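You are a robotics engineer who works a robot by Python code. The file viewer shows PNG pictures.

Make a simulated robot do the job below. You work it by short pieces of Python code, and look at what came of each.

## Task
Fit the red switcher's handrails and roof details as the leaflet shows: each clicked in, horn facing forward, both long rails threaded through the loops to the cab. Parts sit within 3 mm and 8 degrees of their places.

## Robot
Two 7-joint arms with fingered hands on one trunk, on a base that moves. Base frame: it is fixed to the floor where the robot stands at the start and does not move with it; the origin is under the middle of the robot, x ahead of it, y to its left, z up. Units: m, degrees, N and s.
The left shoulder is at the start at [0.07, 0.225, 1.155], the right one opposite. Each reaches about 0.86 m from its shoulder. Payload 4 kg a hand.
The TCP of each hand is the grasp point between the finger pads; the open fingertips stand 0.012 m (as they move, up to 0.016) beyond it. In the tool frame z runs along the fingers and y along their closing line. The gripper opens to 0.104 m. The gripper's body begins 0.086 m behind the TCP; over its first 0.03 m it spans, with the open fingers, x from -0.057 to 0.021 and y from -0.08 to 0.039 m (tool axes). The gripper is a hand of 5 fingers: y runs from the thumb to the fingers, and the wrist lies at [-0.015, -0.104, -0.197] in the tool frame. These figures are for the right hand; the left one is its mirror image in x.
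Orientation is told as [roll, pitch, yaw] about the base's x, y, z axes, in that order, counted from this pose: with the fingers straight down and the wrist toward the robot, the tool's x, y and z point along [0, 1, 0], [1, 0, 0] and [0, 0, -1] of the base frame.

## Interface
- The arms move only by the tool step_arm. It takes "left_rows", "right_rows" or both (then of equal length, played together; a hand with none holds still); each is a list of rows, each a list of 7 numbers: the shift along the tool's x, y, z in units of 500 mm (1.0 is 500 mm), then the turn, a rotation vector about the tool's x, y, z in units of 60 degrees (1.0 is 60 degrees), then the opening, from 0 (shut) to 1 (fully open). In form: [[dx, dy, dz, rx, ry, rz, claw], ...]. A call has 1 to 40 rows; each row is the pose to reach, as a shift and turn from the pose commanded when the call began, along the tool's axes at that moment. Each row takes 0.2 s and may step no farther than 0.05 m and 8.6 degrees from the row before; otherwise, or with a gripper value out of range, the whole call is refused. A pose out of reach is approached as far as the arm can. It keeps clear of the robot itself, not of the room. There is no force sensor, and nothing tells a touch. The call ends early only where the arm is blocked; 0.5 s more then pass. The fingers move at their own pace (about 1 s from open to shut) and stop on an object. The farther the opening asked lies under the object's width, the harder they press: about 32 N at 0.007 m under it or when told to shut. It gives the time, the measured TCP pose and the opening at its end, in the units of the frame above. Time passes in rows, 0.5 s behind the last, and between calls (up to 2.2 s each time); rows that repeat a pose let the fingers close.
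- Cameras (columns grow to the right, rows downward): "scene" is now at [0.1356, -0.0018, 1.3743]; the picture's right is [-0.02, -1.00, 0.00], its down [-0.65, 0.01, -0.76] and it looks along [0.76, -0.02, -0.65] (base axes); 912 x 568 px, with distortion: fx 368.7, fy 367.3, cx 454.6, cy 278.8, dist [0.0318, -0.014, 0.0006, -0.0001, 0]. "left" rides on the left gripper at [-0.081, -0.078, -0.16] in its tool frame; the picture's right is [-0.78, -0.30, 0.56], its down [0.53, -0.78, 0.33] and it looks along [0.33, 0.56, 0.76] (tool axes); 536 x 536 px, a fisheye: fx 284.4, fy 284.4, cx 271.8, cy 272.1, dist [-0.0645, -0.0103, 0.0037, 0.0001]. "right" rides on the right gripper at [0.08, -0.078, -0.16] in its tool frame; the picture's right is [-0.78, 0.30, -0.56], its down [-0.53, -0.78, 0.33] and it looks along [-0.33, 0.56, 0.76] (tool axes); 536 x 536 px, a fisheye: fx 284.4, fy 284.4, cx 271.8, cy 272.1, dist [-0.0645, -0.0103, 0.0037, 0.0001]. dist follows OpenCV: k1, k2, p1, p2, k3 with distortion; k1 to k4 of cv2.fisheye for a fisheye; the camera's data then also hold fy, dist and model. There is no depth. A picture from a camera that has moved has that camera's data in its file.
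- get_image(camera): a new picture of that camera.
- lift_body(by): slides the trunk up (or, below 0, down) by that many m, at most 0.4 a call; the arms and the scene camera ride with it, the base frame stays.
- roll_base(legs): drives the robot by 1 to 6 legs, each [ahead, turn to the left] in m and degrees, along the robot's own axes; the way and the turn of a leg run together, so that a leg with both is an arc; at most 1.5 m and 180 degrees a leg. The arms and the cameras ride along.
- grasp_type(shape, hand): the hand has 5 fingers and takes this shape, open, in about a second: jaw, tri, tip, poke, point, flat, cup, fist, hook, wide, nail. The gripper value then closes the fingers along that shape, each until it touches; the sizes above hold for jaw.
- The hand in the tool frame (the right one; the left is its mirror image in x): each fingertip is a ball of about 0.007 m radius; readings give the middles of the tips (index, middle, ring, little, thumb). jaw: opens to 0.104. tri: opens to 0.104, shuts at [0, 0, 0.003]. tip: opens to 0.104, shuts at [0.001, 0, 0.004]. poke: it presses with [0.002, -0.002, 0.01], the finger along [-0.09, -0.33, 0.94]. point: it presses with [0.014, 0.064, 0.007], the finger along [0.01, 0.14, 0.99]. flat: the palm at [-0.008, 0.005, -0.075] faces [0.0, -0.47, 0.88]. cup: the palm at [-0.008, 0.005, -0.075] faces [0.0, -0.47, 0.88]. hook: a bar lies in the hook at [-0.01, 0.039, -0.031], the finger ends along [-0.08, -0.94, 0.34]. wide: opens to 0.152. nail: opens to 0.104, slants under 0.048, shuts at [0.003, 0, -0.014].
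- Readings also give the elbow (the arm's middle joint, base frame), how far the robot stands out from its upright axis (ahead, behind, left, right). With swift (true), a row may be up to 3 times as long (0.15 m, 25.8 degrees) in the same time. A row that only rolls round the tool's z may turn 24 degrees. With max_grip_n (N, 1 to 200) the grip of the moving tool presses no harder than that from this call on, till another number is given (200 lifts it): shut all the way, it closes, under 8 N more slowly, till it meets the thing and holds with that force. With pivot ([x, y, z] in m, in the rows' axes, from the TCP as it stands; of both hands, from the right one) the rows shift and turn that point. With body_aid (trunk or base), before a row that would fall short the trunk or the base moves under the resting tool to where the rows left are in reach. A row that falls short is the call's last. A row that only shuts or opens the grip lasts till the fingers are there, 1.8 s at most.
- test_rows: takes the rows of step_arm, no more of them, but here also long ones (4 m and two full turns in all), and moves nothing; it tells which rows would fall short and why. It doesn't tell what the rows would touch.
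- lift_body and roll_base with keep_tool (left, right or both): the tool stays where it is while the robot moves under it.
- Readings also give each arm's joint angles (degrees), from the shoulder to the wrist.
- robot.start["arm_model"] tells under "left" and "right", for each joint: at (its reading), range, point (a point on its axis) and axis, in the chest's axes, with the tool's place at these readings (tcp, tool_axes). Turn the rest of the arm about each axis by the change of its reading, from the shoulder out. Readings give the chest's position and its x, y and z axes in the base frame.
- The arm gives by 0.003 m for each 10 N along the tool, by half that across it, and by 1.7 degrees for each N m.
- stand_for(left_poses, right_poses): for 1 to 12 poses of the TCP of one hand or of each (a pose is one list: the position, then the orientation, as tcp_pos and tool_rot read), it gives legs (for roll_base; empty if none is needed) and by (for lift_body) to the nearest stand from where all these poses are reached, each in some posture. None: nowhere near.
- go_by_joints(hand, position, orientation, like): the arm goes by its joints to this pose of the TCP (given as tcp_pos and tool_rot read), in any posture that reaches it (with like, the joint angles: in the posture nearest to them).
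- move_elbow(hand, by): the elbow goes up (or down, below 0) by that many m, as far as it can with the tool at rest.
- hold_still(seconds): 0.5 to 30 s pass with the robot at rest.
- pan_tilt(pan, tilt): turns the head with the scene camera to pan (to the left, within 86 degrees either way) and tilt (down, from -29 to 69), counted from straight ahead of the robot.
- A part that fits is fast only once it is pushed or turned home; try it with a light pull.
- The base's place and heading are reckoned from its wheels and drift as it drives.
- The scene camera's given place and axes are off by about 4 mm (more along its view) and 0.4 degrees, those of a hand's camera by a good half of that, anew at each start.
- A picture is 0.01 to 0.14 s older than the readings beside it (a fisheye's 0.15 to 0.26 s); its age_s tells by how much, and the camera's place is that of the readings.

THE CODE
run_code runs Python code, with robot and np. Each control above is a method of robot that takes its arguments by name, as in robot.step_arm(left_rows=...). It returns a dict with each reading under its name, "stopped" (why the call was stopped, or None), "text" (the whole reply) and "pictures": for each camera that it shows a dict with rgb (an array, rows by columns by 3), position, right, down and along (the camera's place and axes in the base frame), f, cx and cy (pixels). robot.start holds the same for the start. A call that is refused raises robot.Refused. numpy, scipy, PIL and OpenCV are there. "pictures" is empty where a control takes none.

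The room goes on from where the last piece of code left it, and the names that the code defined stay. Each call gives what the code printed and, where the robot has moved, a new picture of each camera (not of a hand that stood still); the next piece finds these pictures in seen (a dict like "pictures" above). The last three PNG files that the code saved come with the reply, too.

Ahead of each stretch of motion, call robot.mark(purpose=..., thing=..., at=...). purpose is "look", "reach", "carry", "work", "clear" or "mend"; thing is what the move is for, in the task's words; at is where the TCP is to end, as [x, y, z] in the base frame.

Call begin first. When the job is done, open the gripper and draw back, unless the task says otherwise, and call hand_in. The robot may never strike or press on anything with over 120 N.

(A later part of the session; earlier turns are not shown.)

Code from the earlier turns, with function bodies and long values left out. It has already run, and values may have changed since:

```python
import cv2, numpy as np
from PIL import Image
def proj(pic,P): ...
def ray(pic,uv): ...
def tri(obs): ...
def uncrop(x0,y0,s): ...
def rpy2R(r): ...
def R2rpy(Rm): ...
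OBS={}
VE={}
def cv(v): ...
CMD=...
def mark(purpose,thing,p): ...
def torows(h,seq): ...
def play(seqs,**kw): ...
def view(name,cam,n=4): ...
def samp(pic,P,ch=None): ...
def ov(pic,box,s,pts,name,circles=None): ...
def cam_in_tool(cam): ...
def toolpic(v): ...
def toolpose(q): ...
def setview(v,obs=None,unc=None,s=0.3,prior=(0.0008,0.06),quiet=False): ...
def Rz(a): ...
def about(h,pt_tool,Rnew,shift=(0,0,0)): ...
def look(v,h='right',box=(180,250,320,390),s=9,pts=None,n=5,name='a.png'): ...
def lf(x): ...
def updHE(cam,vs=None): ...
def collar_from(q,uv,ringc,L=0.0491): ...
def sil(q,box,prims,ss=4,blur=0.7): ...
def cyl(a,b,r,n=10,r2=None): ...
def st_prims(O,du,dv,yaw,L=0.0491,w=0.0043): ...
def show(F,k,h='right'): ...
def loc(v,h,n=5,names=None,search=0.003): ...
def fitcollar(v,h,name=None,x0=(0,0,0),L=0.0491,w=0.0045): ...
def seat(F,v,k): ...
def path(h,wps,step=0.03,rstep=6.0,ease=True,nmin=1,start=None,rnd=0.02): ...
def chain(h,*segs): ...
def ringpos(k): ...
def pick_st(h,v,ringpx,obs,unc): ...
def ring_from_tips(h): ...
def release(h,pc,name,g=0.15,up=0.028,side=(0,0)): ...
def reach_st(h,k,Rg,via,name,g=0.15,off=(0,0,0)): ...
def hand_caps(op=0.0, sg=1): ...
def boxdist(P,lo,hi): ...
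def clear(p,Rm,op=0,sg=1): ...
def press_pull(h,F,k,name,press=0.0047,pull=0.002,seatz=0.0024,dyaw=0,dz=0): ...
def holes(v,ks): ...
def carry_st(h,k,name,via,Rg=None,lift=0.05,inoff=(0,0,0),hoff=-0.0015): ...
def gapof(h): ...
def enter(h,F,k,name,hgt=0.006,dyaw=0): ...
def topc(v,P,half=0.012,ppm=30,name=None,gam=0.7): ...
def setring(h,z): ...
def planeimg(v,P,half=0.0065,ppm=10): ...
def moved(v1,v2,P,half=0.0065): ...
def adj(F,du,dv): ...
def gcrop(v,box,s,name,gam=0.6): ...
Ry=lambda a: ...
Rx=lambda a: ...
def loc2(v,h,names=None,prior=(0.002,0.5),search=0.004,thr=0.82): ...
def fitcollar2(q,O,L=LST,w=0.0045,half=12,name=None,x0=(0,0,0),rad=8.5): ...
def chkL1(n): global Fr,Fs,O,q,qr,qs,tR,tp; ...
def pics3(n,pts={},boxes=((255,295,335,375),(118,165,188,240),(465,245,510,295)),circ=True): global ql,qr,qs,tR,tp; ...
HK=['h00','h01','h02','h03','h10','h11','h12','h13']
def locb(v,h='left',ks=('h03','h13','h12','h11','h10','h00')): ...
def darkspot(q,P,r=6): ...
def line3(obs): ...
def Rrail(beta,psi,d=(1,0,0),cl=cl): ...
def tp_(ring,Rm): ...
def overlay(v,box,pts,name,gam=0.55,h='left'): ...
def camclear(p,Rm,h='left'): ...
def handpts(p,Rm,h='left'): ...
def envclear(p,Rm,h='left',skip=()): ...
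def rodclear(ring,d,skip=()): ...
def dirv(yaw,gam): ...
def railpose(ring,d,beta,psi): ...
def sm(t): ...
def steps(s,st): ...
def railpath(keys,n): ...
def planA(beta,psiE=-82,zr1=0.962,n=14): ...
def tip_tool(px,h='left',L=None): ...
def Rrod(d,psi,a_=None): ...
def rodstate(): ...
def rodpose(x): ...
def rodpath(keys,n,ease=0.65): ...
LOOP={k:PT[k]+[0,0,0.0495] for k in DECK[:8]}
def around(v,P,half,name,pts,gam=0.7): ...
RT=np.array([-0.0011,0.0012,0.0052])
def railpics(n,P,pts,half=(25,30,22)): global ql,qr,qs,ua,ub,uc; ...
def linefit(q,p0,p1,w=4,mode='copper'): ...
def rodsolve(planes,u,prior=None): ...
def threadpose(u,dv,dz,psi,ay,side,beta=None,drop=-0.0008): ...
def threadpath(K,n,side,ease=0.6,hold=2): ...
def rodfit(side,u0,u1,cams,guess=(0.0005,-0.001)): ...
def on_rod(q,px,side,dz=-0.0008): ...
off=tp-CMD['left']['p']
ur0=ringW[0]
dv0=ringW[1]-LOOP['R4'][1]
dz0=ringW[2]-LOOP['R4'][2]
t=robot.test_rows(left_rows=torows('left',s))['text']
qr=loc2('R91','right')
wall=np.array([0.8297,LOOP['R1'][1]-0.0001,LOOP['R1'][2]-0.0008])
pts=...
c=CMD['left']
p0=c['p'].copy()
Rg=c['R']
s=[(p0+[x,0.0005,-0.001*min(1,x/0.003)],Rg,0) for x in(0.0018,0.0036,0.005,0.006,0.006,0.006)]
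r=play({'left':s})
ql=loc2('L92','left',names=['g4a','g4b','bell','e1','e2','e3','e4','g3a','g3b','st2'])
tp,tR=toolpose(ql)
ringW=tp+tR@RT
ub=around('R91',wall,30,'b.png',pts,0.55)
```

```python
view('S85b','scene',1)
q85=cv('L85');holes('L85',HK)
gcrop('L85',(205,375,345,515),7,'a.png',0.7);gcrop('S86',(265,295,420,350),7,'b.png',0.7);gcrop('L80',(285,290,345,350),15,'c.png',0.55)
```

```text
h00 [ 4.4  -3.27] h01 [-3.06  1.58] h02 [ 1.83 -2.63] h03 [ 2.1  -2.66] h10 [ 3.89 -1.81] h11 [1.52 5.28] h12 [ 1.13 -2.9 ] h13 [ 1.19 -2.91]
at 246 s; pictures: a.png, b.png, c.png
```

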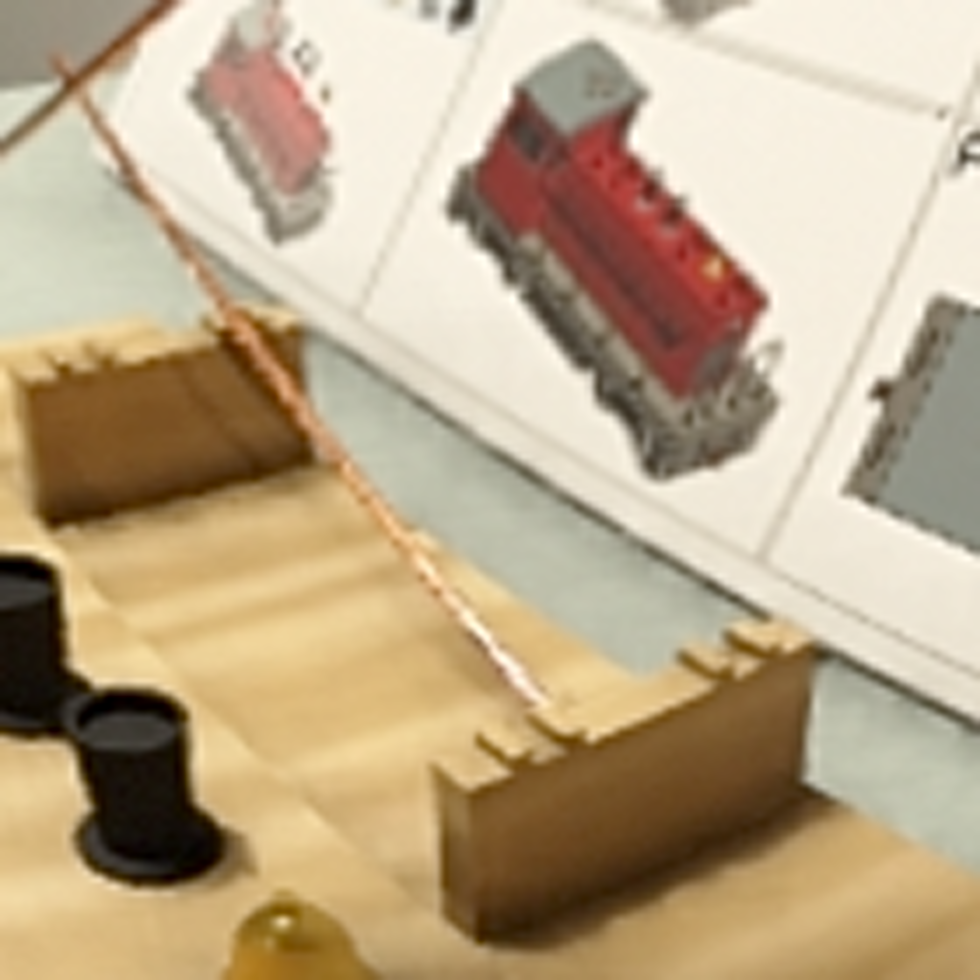

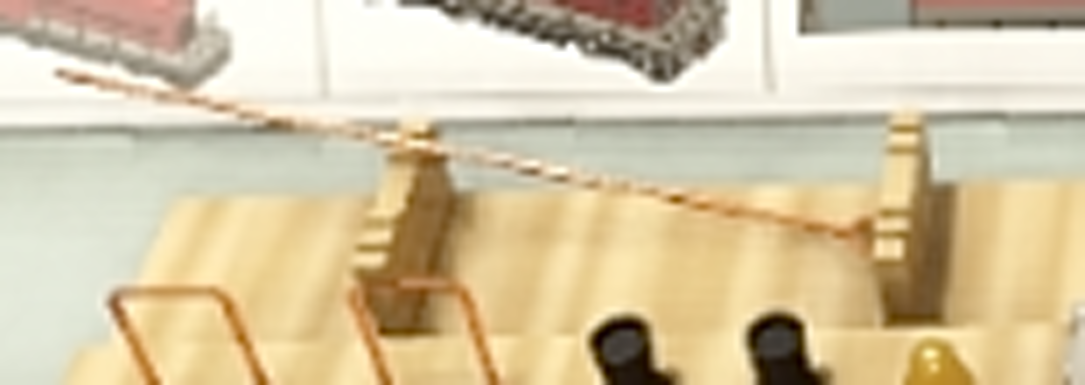

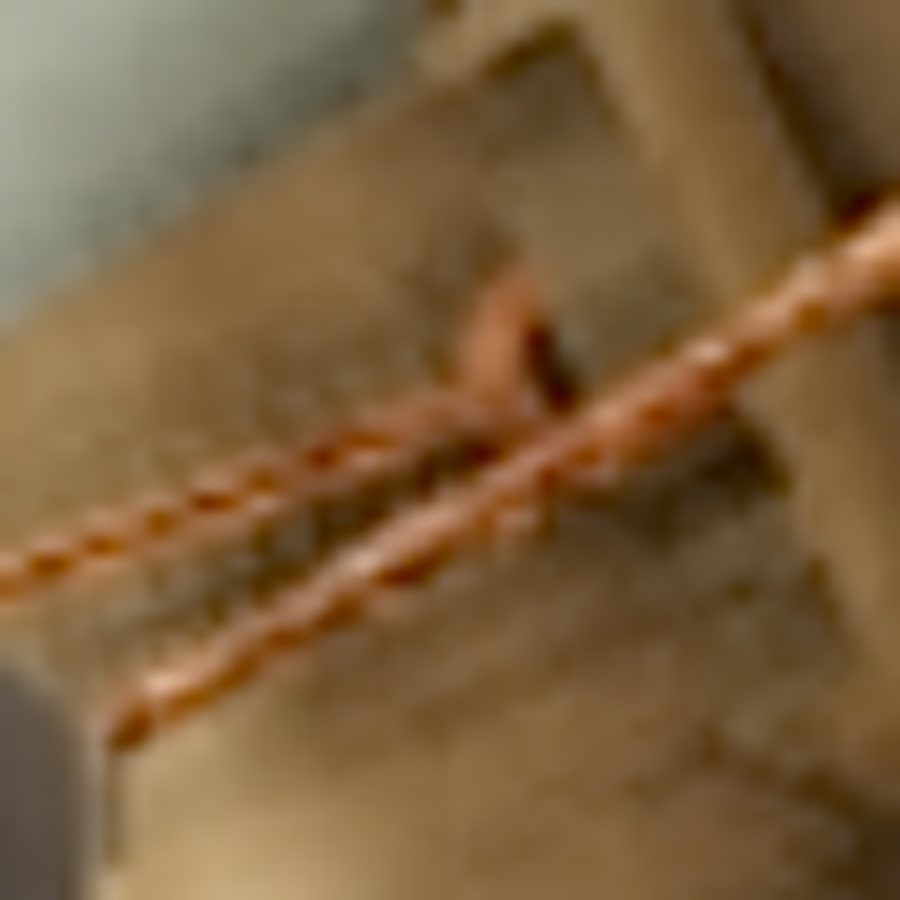

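```python
P2,d2,e=line3([(cv('L79'),uncrop(250,270,7)(90,514),uncrop(250,270,7)(490,366)),(cv('S86'),uncrop(265,295,7)(60,72),uncrop(265,295,7)(840,235))]);d2*=np.sign(d2[1])
at2=lambda v: P2+d2*(v-P2[1])/d2[1];print(d2,at2(-0.06)*1000,at2(-0.137)*1000,at2(-0.005)*1000)
TRUE=np.array([-0.001,0.0008,0.0053]);off=np.array([-0.001,-0.0007,0.0003])
Rg=rpy2R((0,-10,2));G2=at2(-0.06);tg=G2-Rg@TRUE-off
c=CMD['left'];p0=c['p']-[0.0016,0,0];R0=c['R']
s=[(p0,R0,0),(p0,R0,0.2),(p0,R0,0.2),(p0+[-0.003,-0.001,0.002],R0,0.2),(p0+[-0.012,-0.003,0.008],R0,0.2)]
s+=path('left',[(np.array([0.565,-0.435,0.975]),rpy2R((20,22,-76)),0.2),(np.array([0.60,-0.30,0.99]),rpy2R((10,5,-42)),0.15),(np.array([0.70,-0.13,0.94]),rpy2R((2,-7,-8)),0.13),(tg+[0,0,0.04],Rg,0.13),(tg+[0,0,0.014],Rg,0.13)],start=s[-1],step=0.036,rstep=6.2);s+=[s[-1]]*2
print(len(s),[min(envclear(p,Rm,skip=('stR','parts')).values()) for p,Rm,g in s]);t=robot.test_rows(left_rows=torows('left',s))['text'];print(t[:200]);assert t.startswith('every')
mark('clear','far long rail',s[4][0]);r=play({'left':s[:5]})
mark('mend','second long rail: reach for its shaft',tg);r=play({'left':s[5:]});print(r['left_fingertips'])
ql=locb('L93',ks=HK);tp,tR=toolpose(ql);print('tool-cmd',(tp-CMD['left']['p'])*1000,'rod in tool',tR.T@(G2-tp)*1000)
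overlay('L93',(230,260,400,400),{'G':G2,'a':at2(-0.1),'ring':at2(-0.137)},'a.png');qr=loc2('R93','right');gcrop('R93',(20,140,240,380),4,'b.png',0.6)
```

```text
[0.0472 0.9553 0.292 ] [745.1048 -60.     827.5039] [ 741.304  -137.      803.9689] [747.8197  -5.     844.3146]
32 [8, 8, 8, 10, 13, 13, 13, 13, 19, 23, 16, 16, 18, 20, 22, 29, 44, 50, 67, 88, 112, 121, 104, 82, 63, 48, 38, 30, 20, 15, 15, 15]
every row is in reach
left fingertips at the last pose, as now bent (base frame): [[0.745, 0.091, 0.843], [0.727, 0.097, 0.903], [0.72, 0.113, 0.91], [0.714, 0.124, 0.914], [0.736, 0.09, 0.841]]
left cmd [ 590.7 -443.4  937.1] [ 24.7  29.7 -84.2] err [-1.3  0.8  0.5] [-0.19  0.09 -0.06] w 0.0222 t 248.1
left cmd [744.4 -58.4 846.3] [ -0. -10.   2.] err [-2.1  0.4 -1.2] [ 0.39  0.21 -0.23] w 0.0121 t 253.6
[[0.0003, 0.0131, 0.0035], [0.0079, -0.0045, -0.0469], [0.0251, -0.0076, -0.0552], [0.0356, -0.0083, -0.0629], [0.0003, -0.0138, 0.0034]]
h00 None h01 None h02 None h03 [ 0.19 -0.07] h10 [ 0.53 -0.1 ] h11 [ 0.47 -0.01] h12 [ 0.03 -0.2 ] h13 [ 2.93 -2.01] 
L93 [g2a:0.24] [g2b:0.43]
L93 n 5 rms 0.92 [ 0.13 -0.23  0.11] [-0.8 -0.1 -0.7]
tool-cmd [-1.9097 -0.1496 -0.1887] rod in tool [-1.6993 -0.66   18.7507]
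a.png scale 5
R93 n 11 rms 0.05 [-0.01  0.03 -0.03] [-0.2  0.5 -1.2]
at 254 s; pictures: scene, left, a.png, b.png
```

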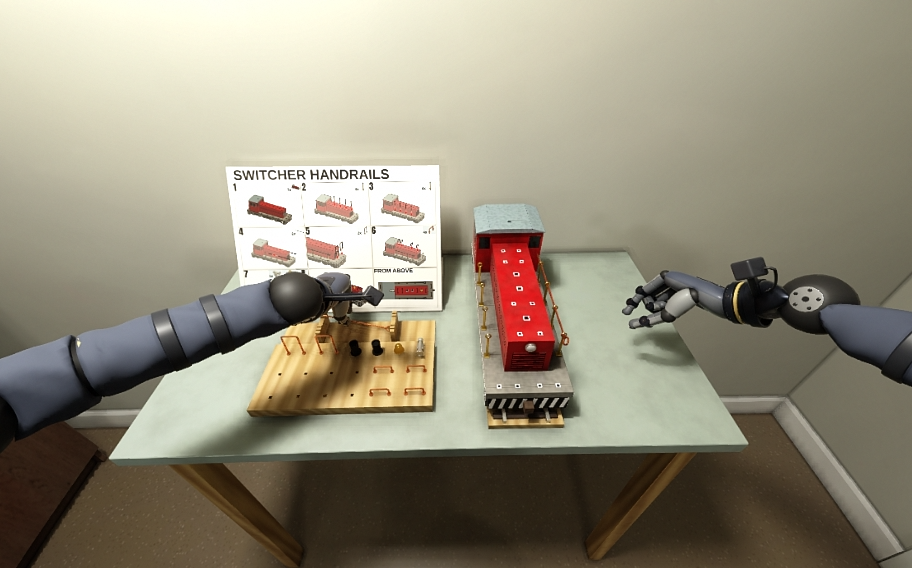

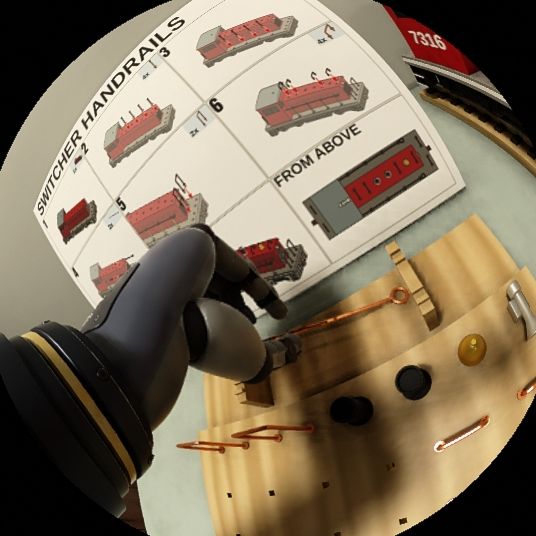

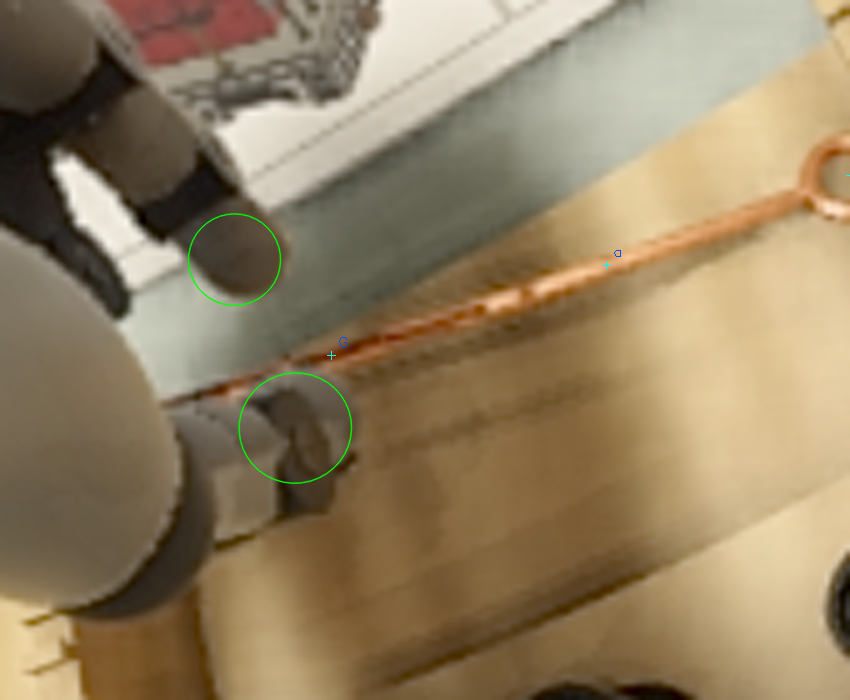

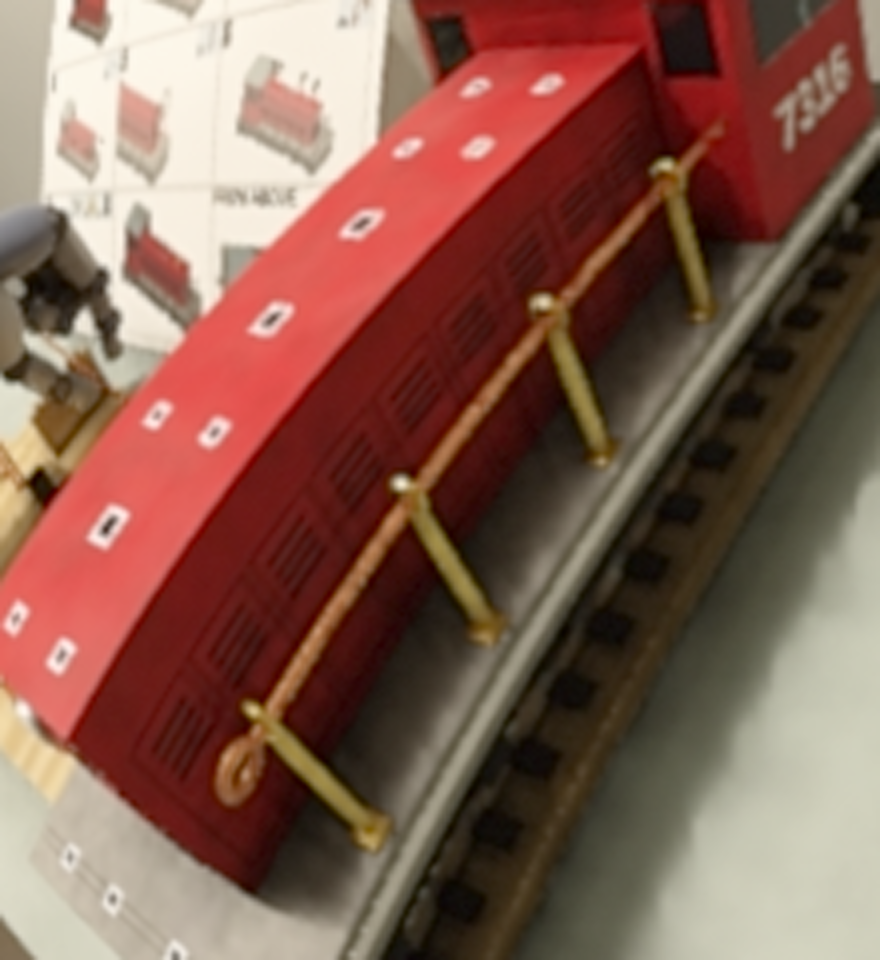

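```python
OBS.pop(('L93','h13'));setview('L93',prior=(0.002,0.15));ql=cv('L93')
qs=loc2('S93','scene',prior=(0.001,0.06));holes('S93',HK);setview('S93',prior=(0.001,0.06));qs=cv('S93')
holes('S86',HK);setview('S86',prior=(0.001,0.06))
for k in HK: OBS.pop(('L85',k),None)
PL=[]
for v,v0,v1,w in(('L93',-0.068,-0.122,5),('L79',-0.085,-0.122,4),('L80',-0.108,-0.124,3.5),('S86',-0.02,-0.12,3),('S84',-0.06,-0.12,3),('S93',-0.085,-0.125,3)):
    q=cv(v);N,e=linefit(q,proj(q,at2(v0))[0],proj(q,at2(v1))[0],w);PL.append((N,q['position'],v));print(v,N.round(3),round(e,2))
for vv,idx in((-0.06,[0,3,4]),(-0.1,[0,1,3,4,5]),(-0.115,[0,1,2,3,4,5])):
    A_=np.array([[PL[i][0][0],PL[i][0][2]] for i in idx]);b=np.array([PL[i][0]@PL[i][1]-PL[i][0][1]*vv for i in idx]);x=np.linalg.lstsq(A_,b,rcond=None)[0];print(vv,x*1000,((A_@x-b)*1000).round(2))
ua=around('L93',at2(-0.137),25,'a.png',{'_':at2(-0.137)});ub=around('S86',at2(-0.137),15,'b.png',{'_':at2(-0.137)})
tp,tR=toolpose(ql);print('tool-cmd',(tp-CMD['left']['p'])*1000)
```

```text
L93 n 4 rms 0.1 [-0.01 -0.1   0.09] [-0.1 -0.4  0.1]
S93 n 12 rms 0.06 [-0.03  0.01  0.  ] [ 0.6  0.1 -0.3]
h00 [-0.14 -0.71] h01 [ 0.31 -1.14] h02 [-0.45 -0.59] h03 [-0.23 -0.72] h10 [-0.01 -0.9 ] h11 [-0.02 -0.57] h12 [-0.17 -0.67] h13 [-0.3  -0.82] 
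S93 n 20 rms 0.15 [-0.05  0.03 -0.17] [ 0.3  0.4 -0. ]
h00 [-0.37 -0.8 ] h01 [-0.24 -0.7 ] h02 [-0.37 -0.56] h03 [-0.29 -0.73] h10 [ 0.05 -0.84] h11 [-0.26 -0.54] h12 [-0.34 -0.65] h13 [-0.35 -0.63] 
S86 n 21 rms 0.12 [-0.03  0.02 -0.17] [ 0.1  0.4 -0.1]
L93 [ 0.871 -0.224  0.438] 0.55
L79 [-0.935  0.141 -0.326] 0.17
L80 [-0.923  0.223 -0.314] 0.24
S86 [ 0.751 -0.224  0.621] 0.17
S84 [-0.751  0.228 -0.619] 0.14
S93 [ 0.749 -0.268  0.606] 0.19
-0.06 [750.8397 819.7877] [0.  0.1 0.1]
-0.1 [743.4785 814.2914] [ 0.15  0.09  0.12 -0.07 -0.25]
-0.115 [742.7005 809.3012] [ 0.64  0.33  0.08 -0.21  0.19  0.16]
tool-cmd [-1.6477 -0.5579  0.1501]
at 254 s; pictures: a.png, b.png
```

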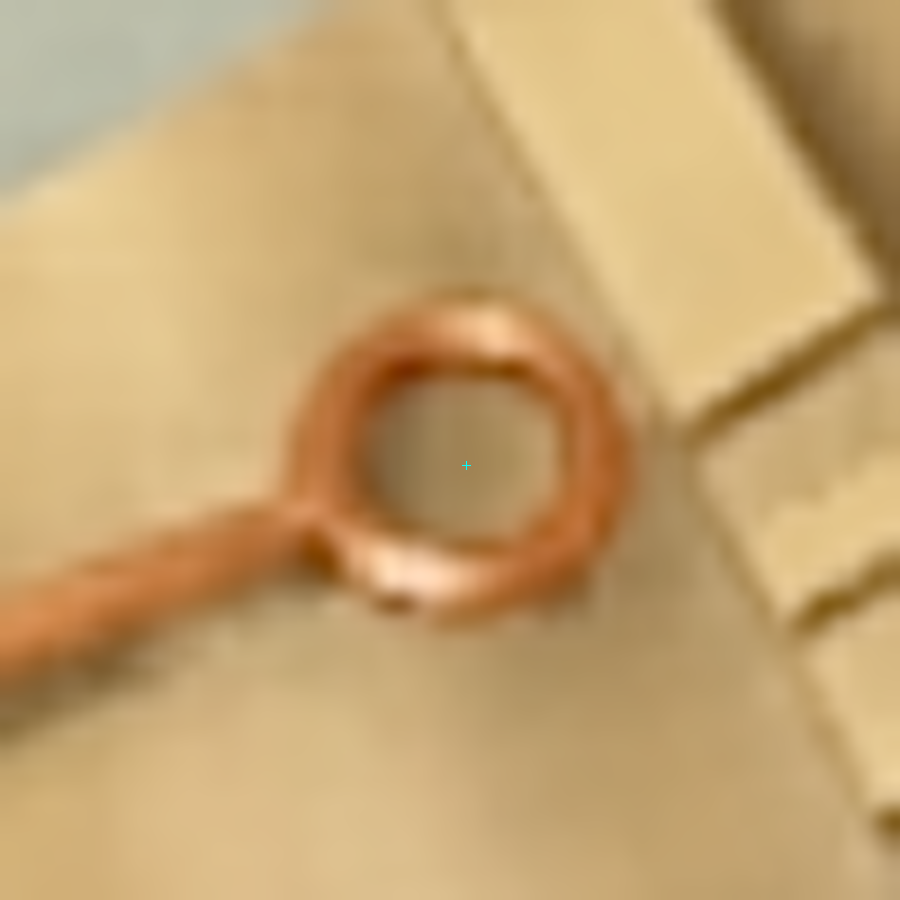

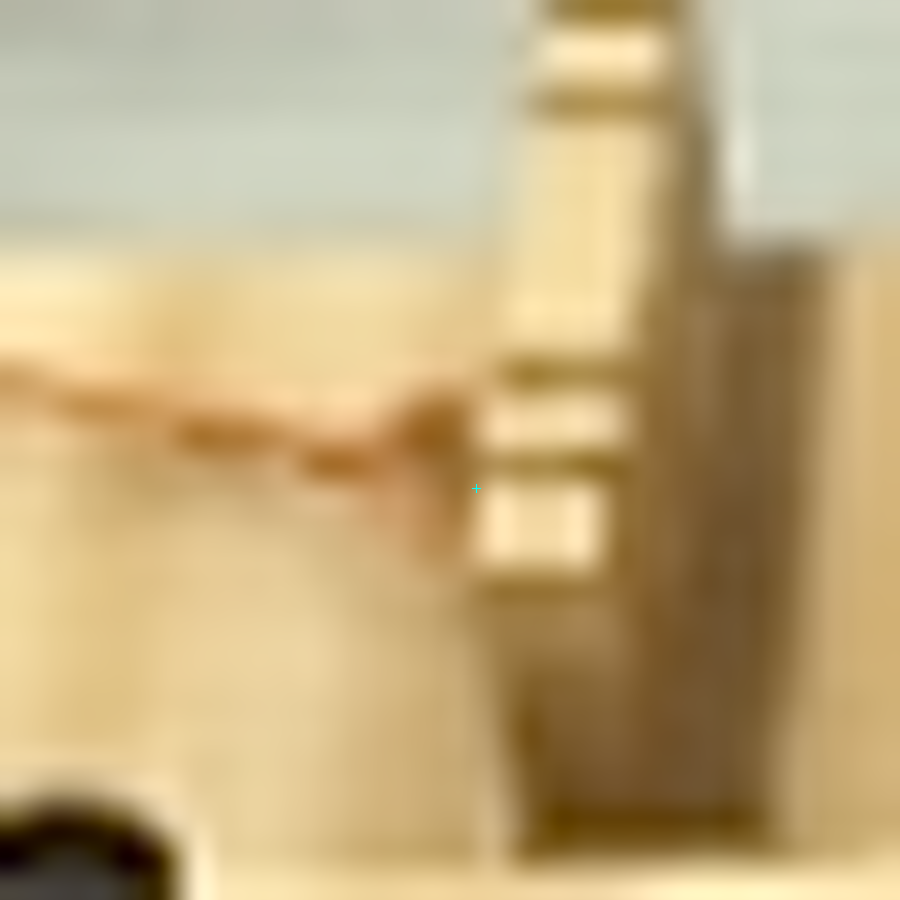

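```python
G2=np.array([0.7463,-0.060,0.8254]);off=tp-CMD['left']['p'];Rg=CMD['left']['R'];tg=G2-Rg@np.array([-0.001,0.0008,0.0049])-off;print((tg-CMD['left']['p'])*1000)
mark('mend','second long rail: pinch its shaft',tg)
r=play({'left':[(tg+[0,0,z],Rg,0.13) for z in(0.010,0.004,0.001,0,0)]+[(tg,Rg,0.01)]*3},max_grip_n=4);print(r['left_fingertips'][0],r['left_fingertips'][4],gapof('left'),r['left_gripper_width'])
view('L94','left',1);VE['L94']=VE['L93'];tp,tR=toolpose(cv('L94'));print('tool-cmd',(tp-CMD['left']['p'])*1000,'rod in tool',tR.T@(G2-tp)*1000)
overlay('L94',(230,260,420,400),{'G':G2,'ring':at2(-0.137)},'a.png')
```

```text
[  1.9123  -0.1397 -16.3479]
left cmd [746.3 -58.5 829.9] [ -0. -10.   2.] err [-1.1  0.6 -0.1] [ 0.39  0.21 -0.23] w 0.0 t 255.9
[-0.0027, 0.0046, 0.0043] [0.0002, -0.0064, 0.0017] 0.011669190203266034 0.0
tool-cmd [-2.0895  1.2216  0.5468] rod in tool [-2.8138  1.1356  5.3397]
a.png scale 5
at 256 s; pictures: scene, left, a.png
```

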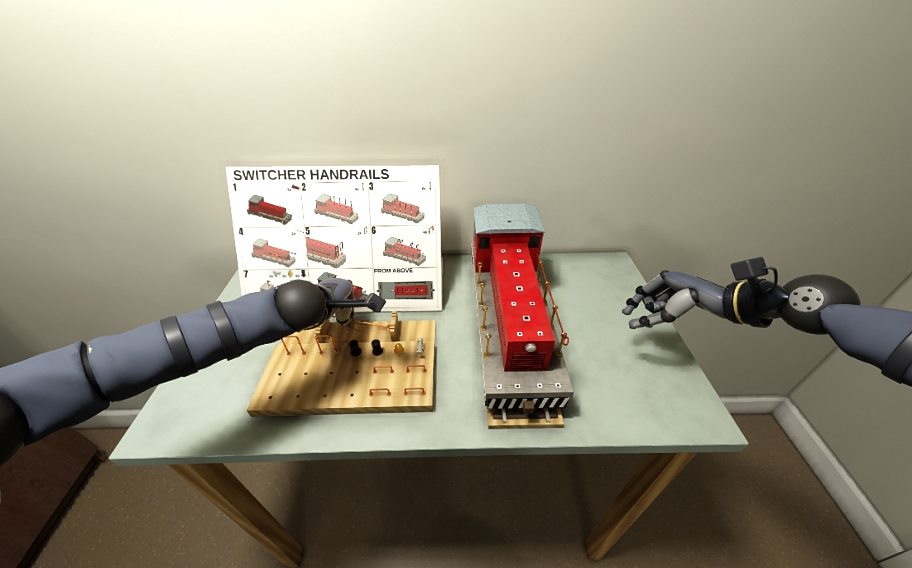

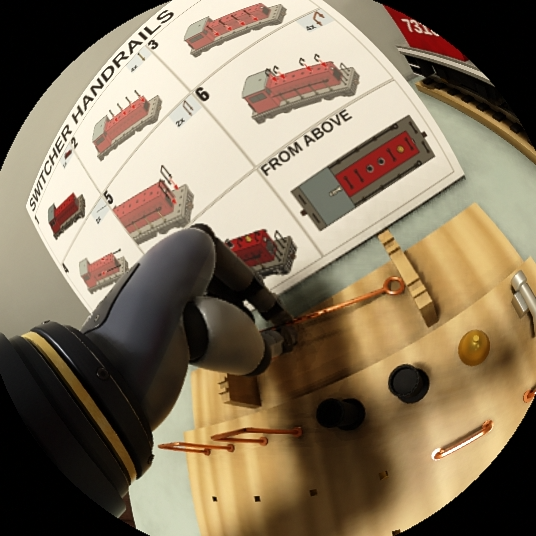

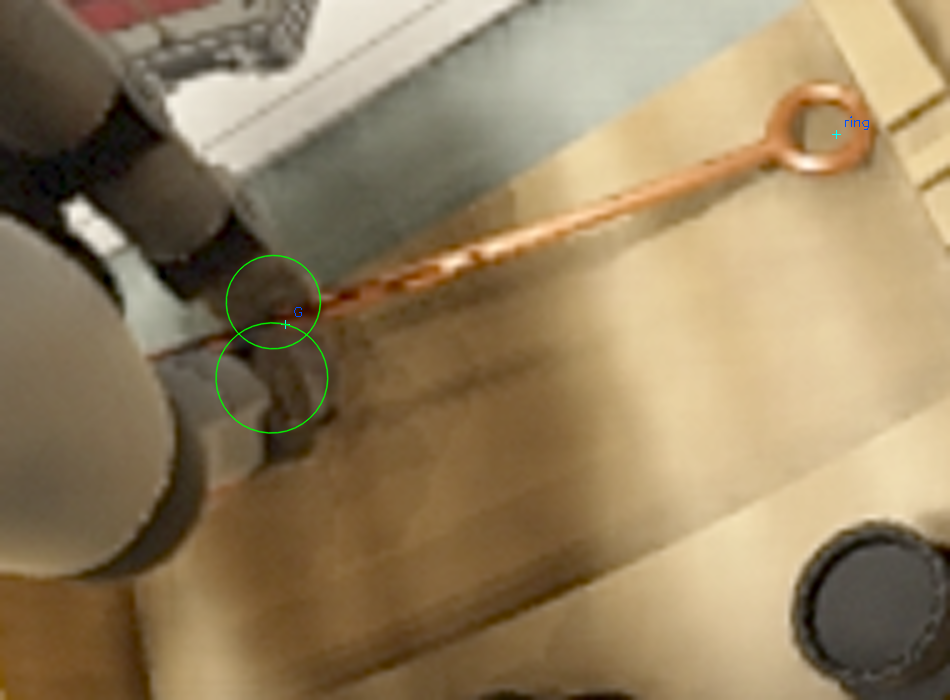

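```python
ql=locb('L94',ks=('h10','h11','h12','h03'));tp,tR=toolpose(ql);print('tool-cmd',(tp-CMD['left']['p'])*1000,'rod in tool',tR.T@(G2-tp)*1000)
qs=loc2('S94','scene',prior=(0.001,0.06));holes('S94',HK);setview('S94',prior=(0.001,0.06));qs=cv('S94')
ua=around('L94',at2(-0.137),25,'a.png',{'_':at2(-0.137)});ub=around('S94',at2(-0.115),22,'b.png',{'_':at2(-0.137),'_1':[0.7435,-0.1,0.8143]})
overlay('L94',(255,295,325,365),{'G':G2},'c.png',gam=0.45)
```

```text
h10 [-2.29  0.64] h11 [-2.85  1.17] h12 [-3.67  1.99] h03 None 
L94 
L94 n 3 rms 0.04 [-0.06 -0.08 -0.1 ] [ 1.1 -2.8  0.4]
tool-cmd [-1.088  -1.2974  0.6942] rod in tool [-0.2565  0.1951  5.342 ]
S94 n 12 rms 0.07 [-0.02  0.   -0.  ] [ 0.6 -0.  -0.3]
h00 [-0.1 -0.7] h01 [ 0.32 -1.11] h02 [-0.46 -0.52] h03 [-0.19 -0.7 ] h10 [ 0.03 -0.89] h11 [-0.05 -0.53] h12 [-0.14 -0.63] h13 [-0.24 -0.82] 
S94 n 20 rms 0.15 [-0.05  0.02 -0.16] [0.3 0.3 0. ]
c.png scale 14
at 256 s; pictures: a.png, b.png, c.png
```

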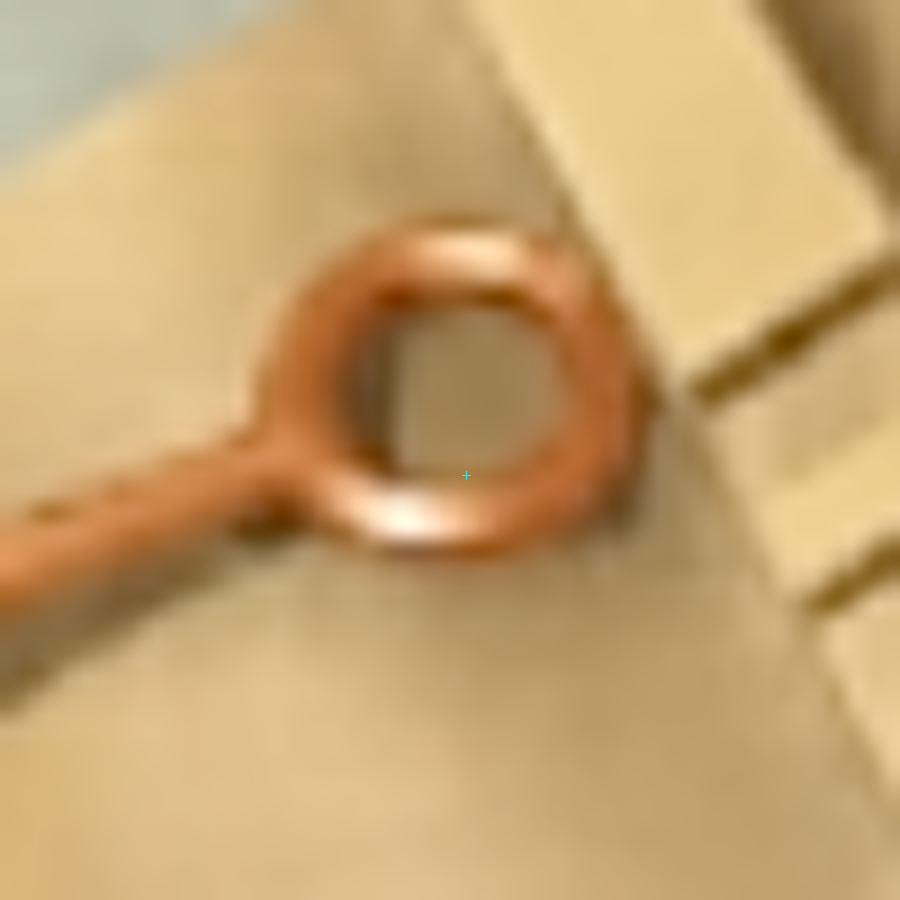

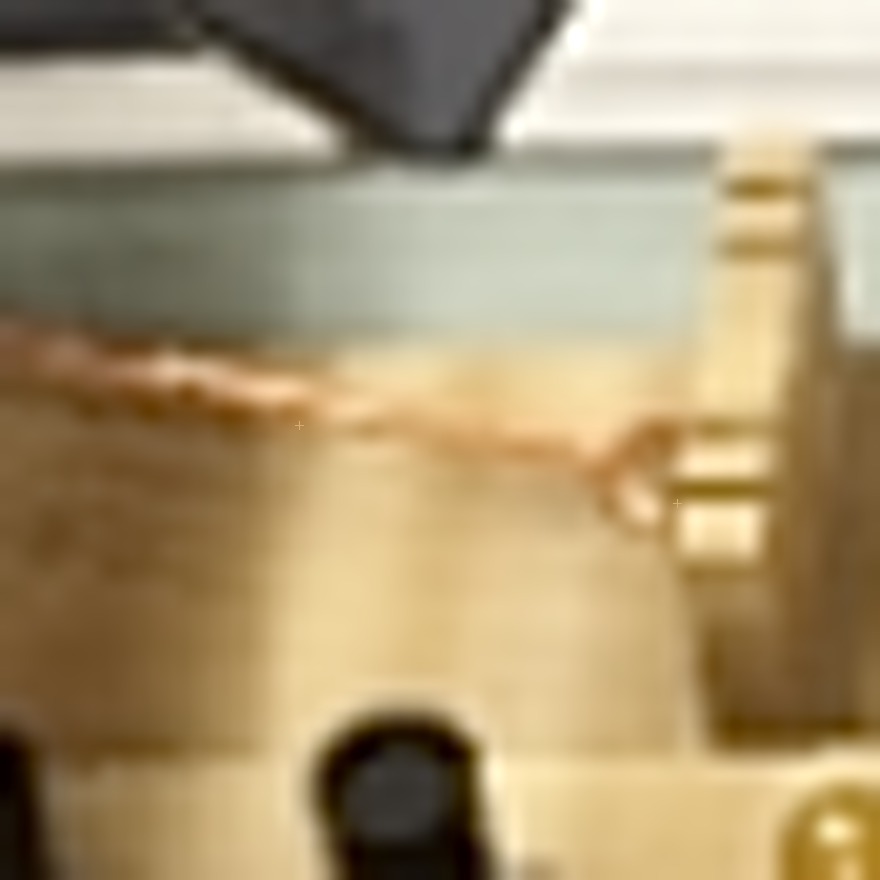

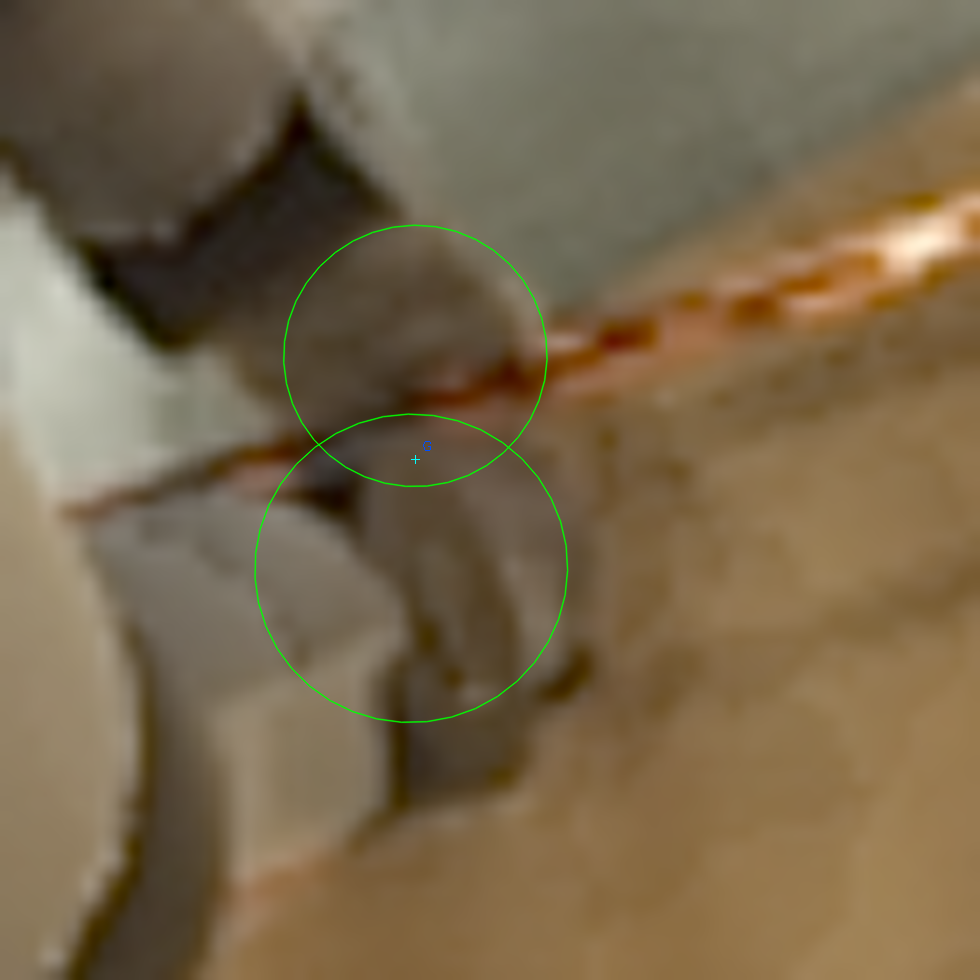

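```python
qr=loc2('R94','right');ims=[]
for v in('R86','R93','R94'):
    q=cv(v);im=(255*(q['f32'][200:262,0:62]/255)**0.7).astype(np.uint8);ims.append(cv2.resize(im,None,fx=8,fy=8,interpolation=cv2.INTER_CUBIC))
Image.fromarray(np.concatenate(ims,1)).save('a.png')
for v,v0,v1,w in(('L93',-0.072,-0.122,5),('L94',-0.072,-0.122,5),('S93',-0.08,-0.125,3),('S94',-0.08,-0.125,3)):
    q=cv(v);o=np.array([0.002 if v[-1]=='4' else 0,0,0]);N,e=linefit(q,proj(q,at2(v0)+o)[0],proj(q,at2(v1)+o)[0],w);N*=np.sign(N[0]);print(v,N.round(3),round(e,2),[round(N@(q['position']-at2(x))*1000,1) for x in(-0.06,-0.1,-0.137)])
```

```text
R94 n 11 rms 0.05 [ 0.01  0.02 -0.03] [-0.2  0.3 -1.2]
L93 [ 0.87  -0.228  0.437] 0.53 [np.float64(1.8), np.float64(-0.3), np.float64(-2.2)]
L94 [ 0.854 -0.198  0.481] 0.47 [np.float64(2.9), np.float64(2.6), np.float64(2.2)]
S93 [ 0.749 -0.268  0.606] 0.19 [np.float64(1.8), np.float64(-0.1), np.float64(-1.8)]
S94 [ 0.748 -0.261  0.61 ] 0.35 [np.float64(3.3), np.float64(1.8), np.float64(0.4)]
at 256 s; pictures: a.png
```

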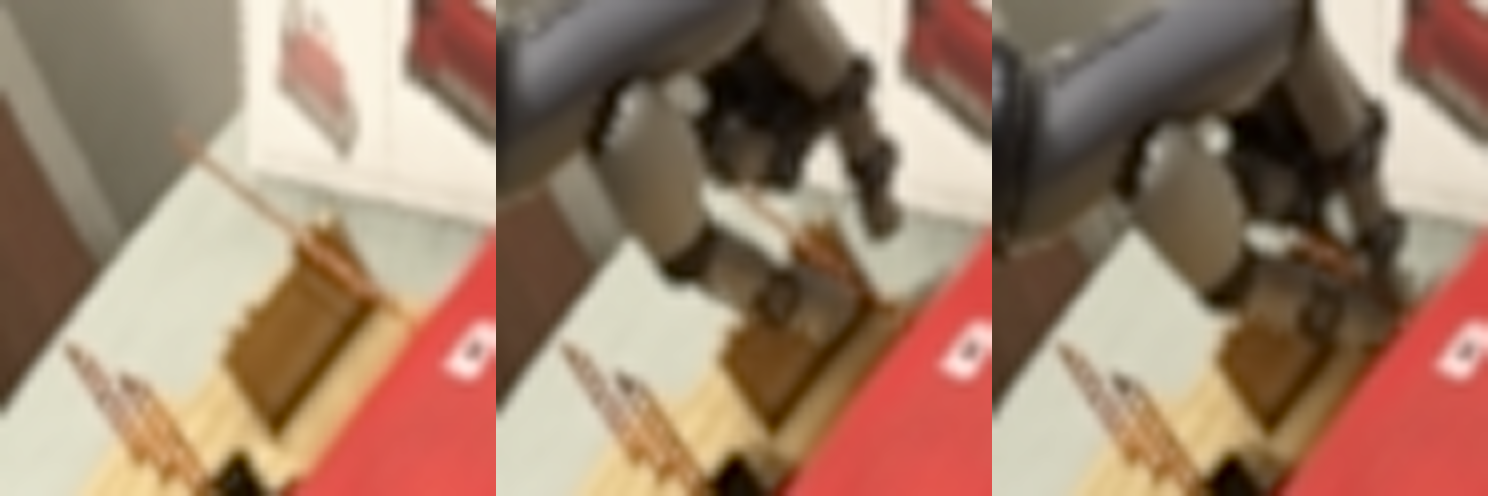

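```python
c=CMD['left'];p0=c['p'].copy();Rg=c['R']
s=[(p0+[0.001*t,0.004*min(1,1.5*t),0.017*t],Rg,0.01) for t in(0.1,0.3,0.55,0.8,0.95,1,1)]
mark('mend','second long rail: lift its ring end',s[-1][0])
r=play({'left':s});print(r['left_fingertips'][0],r['left_fingertips'][4],gapof('left'))
view('L95','left',1);VE['L95']=VE['L94'];view('S95','scene',1);VE['S95']=VE['S94'];view('R95','right',1);VE['R95']=VE['R94']
gcrop('L95',(170,230,450,430),4,'a.png',0.6);gcrop('S95',(265,290,425,350),7,'b.png',0.7);gcrop('R95',(0,190,70,262),12,'c.png',0.7)
```

```text
left cmd [747.3 -54.5 846.9] [ -0. -10.   2.] err [-1.1  0.7 -0.7] [ 0.39  0.21 -0.23] w 0.0 t 257.7
[-0.0027, 0.0046, 0.0043] [-0.0018, -0.0078, 0.0038] 0.012442668524074729
at 258 s; pictures: scene, left, a.png, b.png, c.png
```

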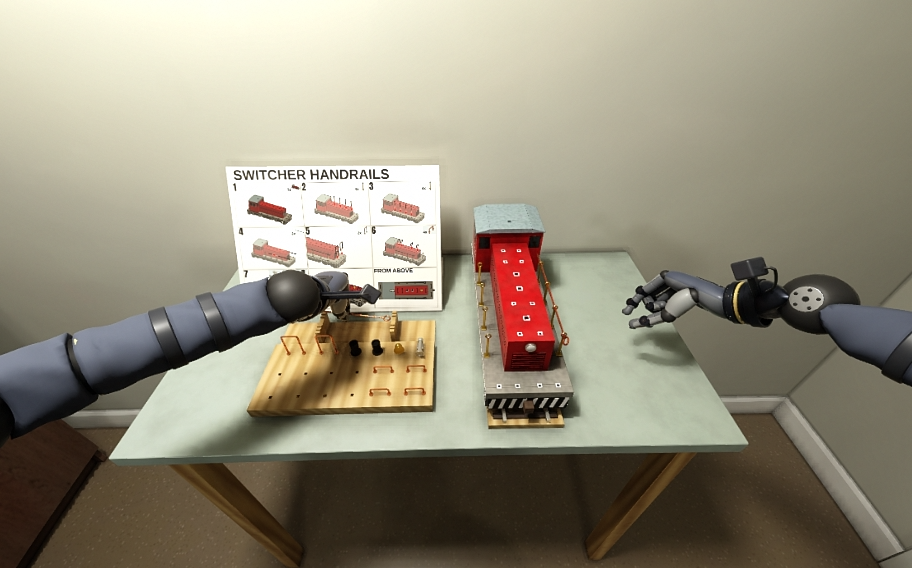

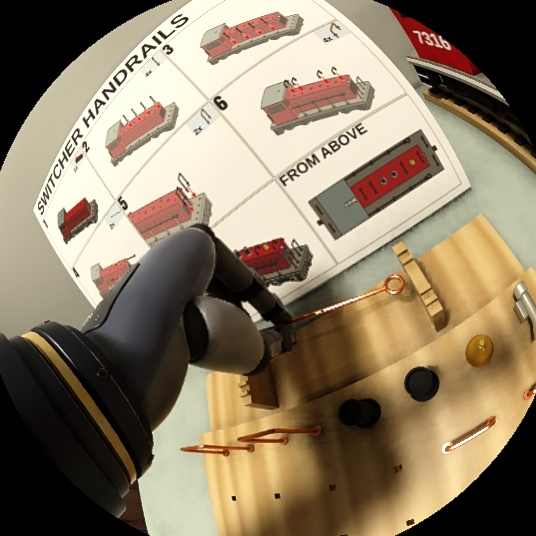

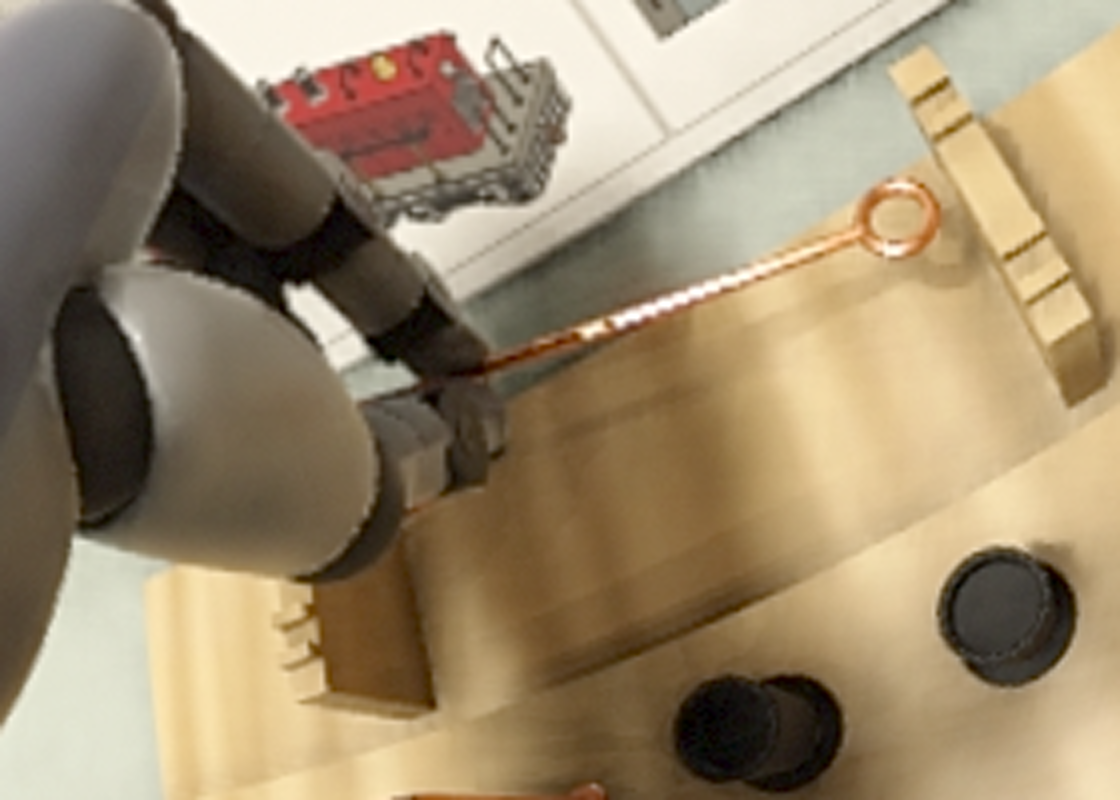

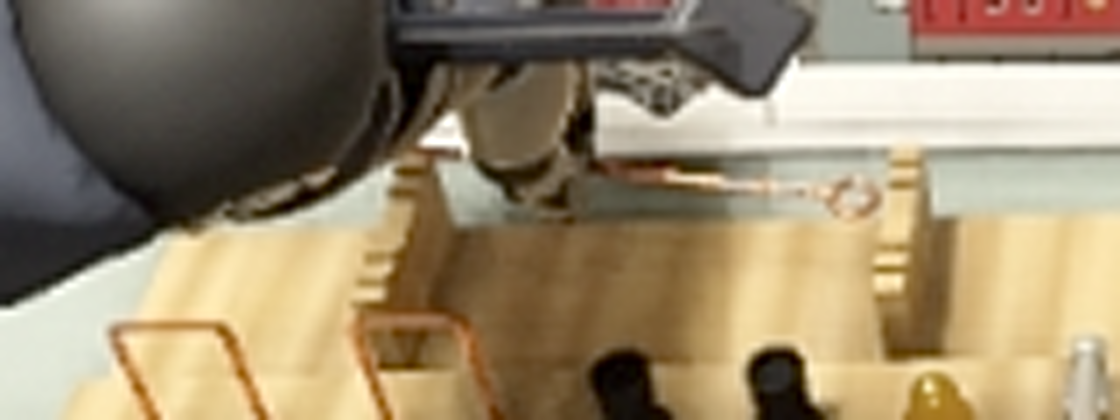

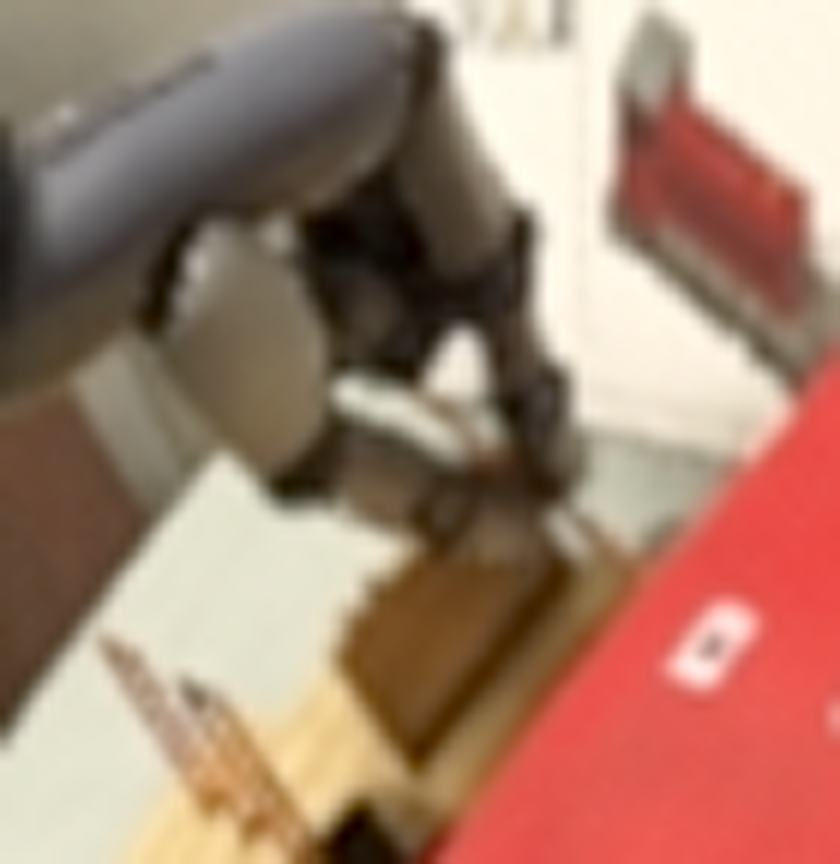

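```python
ql=locb('L95',ks=HK);tp,tR=toolpose(ql);off=tp-CMD['left']['p'];print('tool-cmd',off*1000)
qs=loc2('S95','scene',prior=(0.001,0.06));holes('S95',HK);setview('S95',prior=(0.001,0.06));qs=cv('S95')
ul=uncrop(170,230,4);us=uncrop(265,290,7)
Pr,e=tri([(ql,ul(898,217)),(qs,us(852,197))]);print('ring',Pr*1000,e,'tool',tR.T@(Pr-tp)*1000)
Nl,e=linefit(ql,ul(520,360),ul(840,243),5);Ns,e2=linefit(qs,us(610,168),us(815,193),3);print(e,e2)
for v in(-0.055,-0.1,-0.13):
    A_=np.array([[N[0],N[2]] for N in(Nl,Ns)]);b=np.array([N@C-N[1]*v for N,C in((Nl,ql['position']),(Ns,qs['position']))]);x=np.linalg.solve(A_,b);P=np.array([x[0],v,x[1]]);print(P*1000,tR.T@(P-tp)*1000)
# pinch point: on the left camera's plane, at tool z = 2 mm
nT=tR.T@Nl;cT=tR.T@(ql['position']-tp);pz=0.002;py=(nT@cT-nT[0]*(-0.001)-nT[2]*pz)/nT[1];RT=np.array([-0.001,py,pz]);rT=tR.T@(Pr-tp);rT-=nT*(nT@(rT-cT))
a=(RT-rT)/np.linalg.norm(RT-rT);LT=0.2268-np.linalg.norm(RT-rT);print('pinch',RT*1000,'a',a,'beta',np.degrees(np.arctan2(a[0],a[2])),'to tip',LT*1000)
x0=rodstate();print(np.round(x0,3))
for psi in(-10,-20,-30):
    Rm=Rrod([1,0,0],psi);print(psi,R2rpy(Rm).round(),[clear(np.array([u,-0.3195,0.926])-Rm@RT,Rm,0.005,-1)['hood'] for u in(0.56,0.58,0.60)])
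```

```text
h00 None h01 None h02 None h03 [5.14 5.67] h10 [ 1.86 -0.22] h11 [ 2.47 -0.54] h12 [ 2.9  -1.12] h13 [ 4.05 -2.35] 
L95 [g2a:0.36]
L95 n 5 rms 2.08 [ 0.05 -0.65  0.48] [-0.4 -1.4 -3.6]
tool-cmd [-1.691   0.0672 -1.6721]
S95 n 15 rms 0.06 [-0.03  0.01 -0.  ] [0.4 0.1 0.1]
h00 [-0.3  -0.59] h01 [ 0.23 -1.02] h02 [-0.58 -0.43] h03 [-0.26 -0.62] h10 [-0.11 -0.81] h11 [-0.12 -0.47] h12 [-0.3  -0.56] h13 [-0.3  -0.78] 
S95 n 23 rms 0.15 [-0.05  0.04 -0.15] [ 0.3  0.6 -0. ]
ring [ 729.7995 -135.7138  846.978 ] [array([ 1.5, -3.2]), array([-0.9,  0.6])] tool [-80.7134 -17.4538  -6.2774]
0.40765882819595817 0.32247998324849253
[740.8807 -55.     856.6526] [ -0.2214  -2.6585 -12.0423]
[ 730.3057 -100.      856.8349] [-44.8641 -14.2624 -15.0823]
[ 723.2558 -130.      856.9564] [-74.6259 -21.9984 -17.109 ]
pinch [-1.      2.3143  2.    ] a [0.9612 0.2599 0.0928] beta 84.48326328729928 to tip 144.27628645771733
[ 0.748 -0.055  0.844 76.196  2.653 -9.4  ]
-10 [  2. -11. -75.] [11.4, 1.8, 1.8]
-20 [ -0. -21. -74.] [17.0, 7.0, 7.0]
-30 [ -4. -31. -72.] [19.5, 11.2, 11.2]
at 258 s; pictures: none, as the robot has not moved
```

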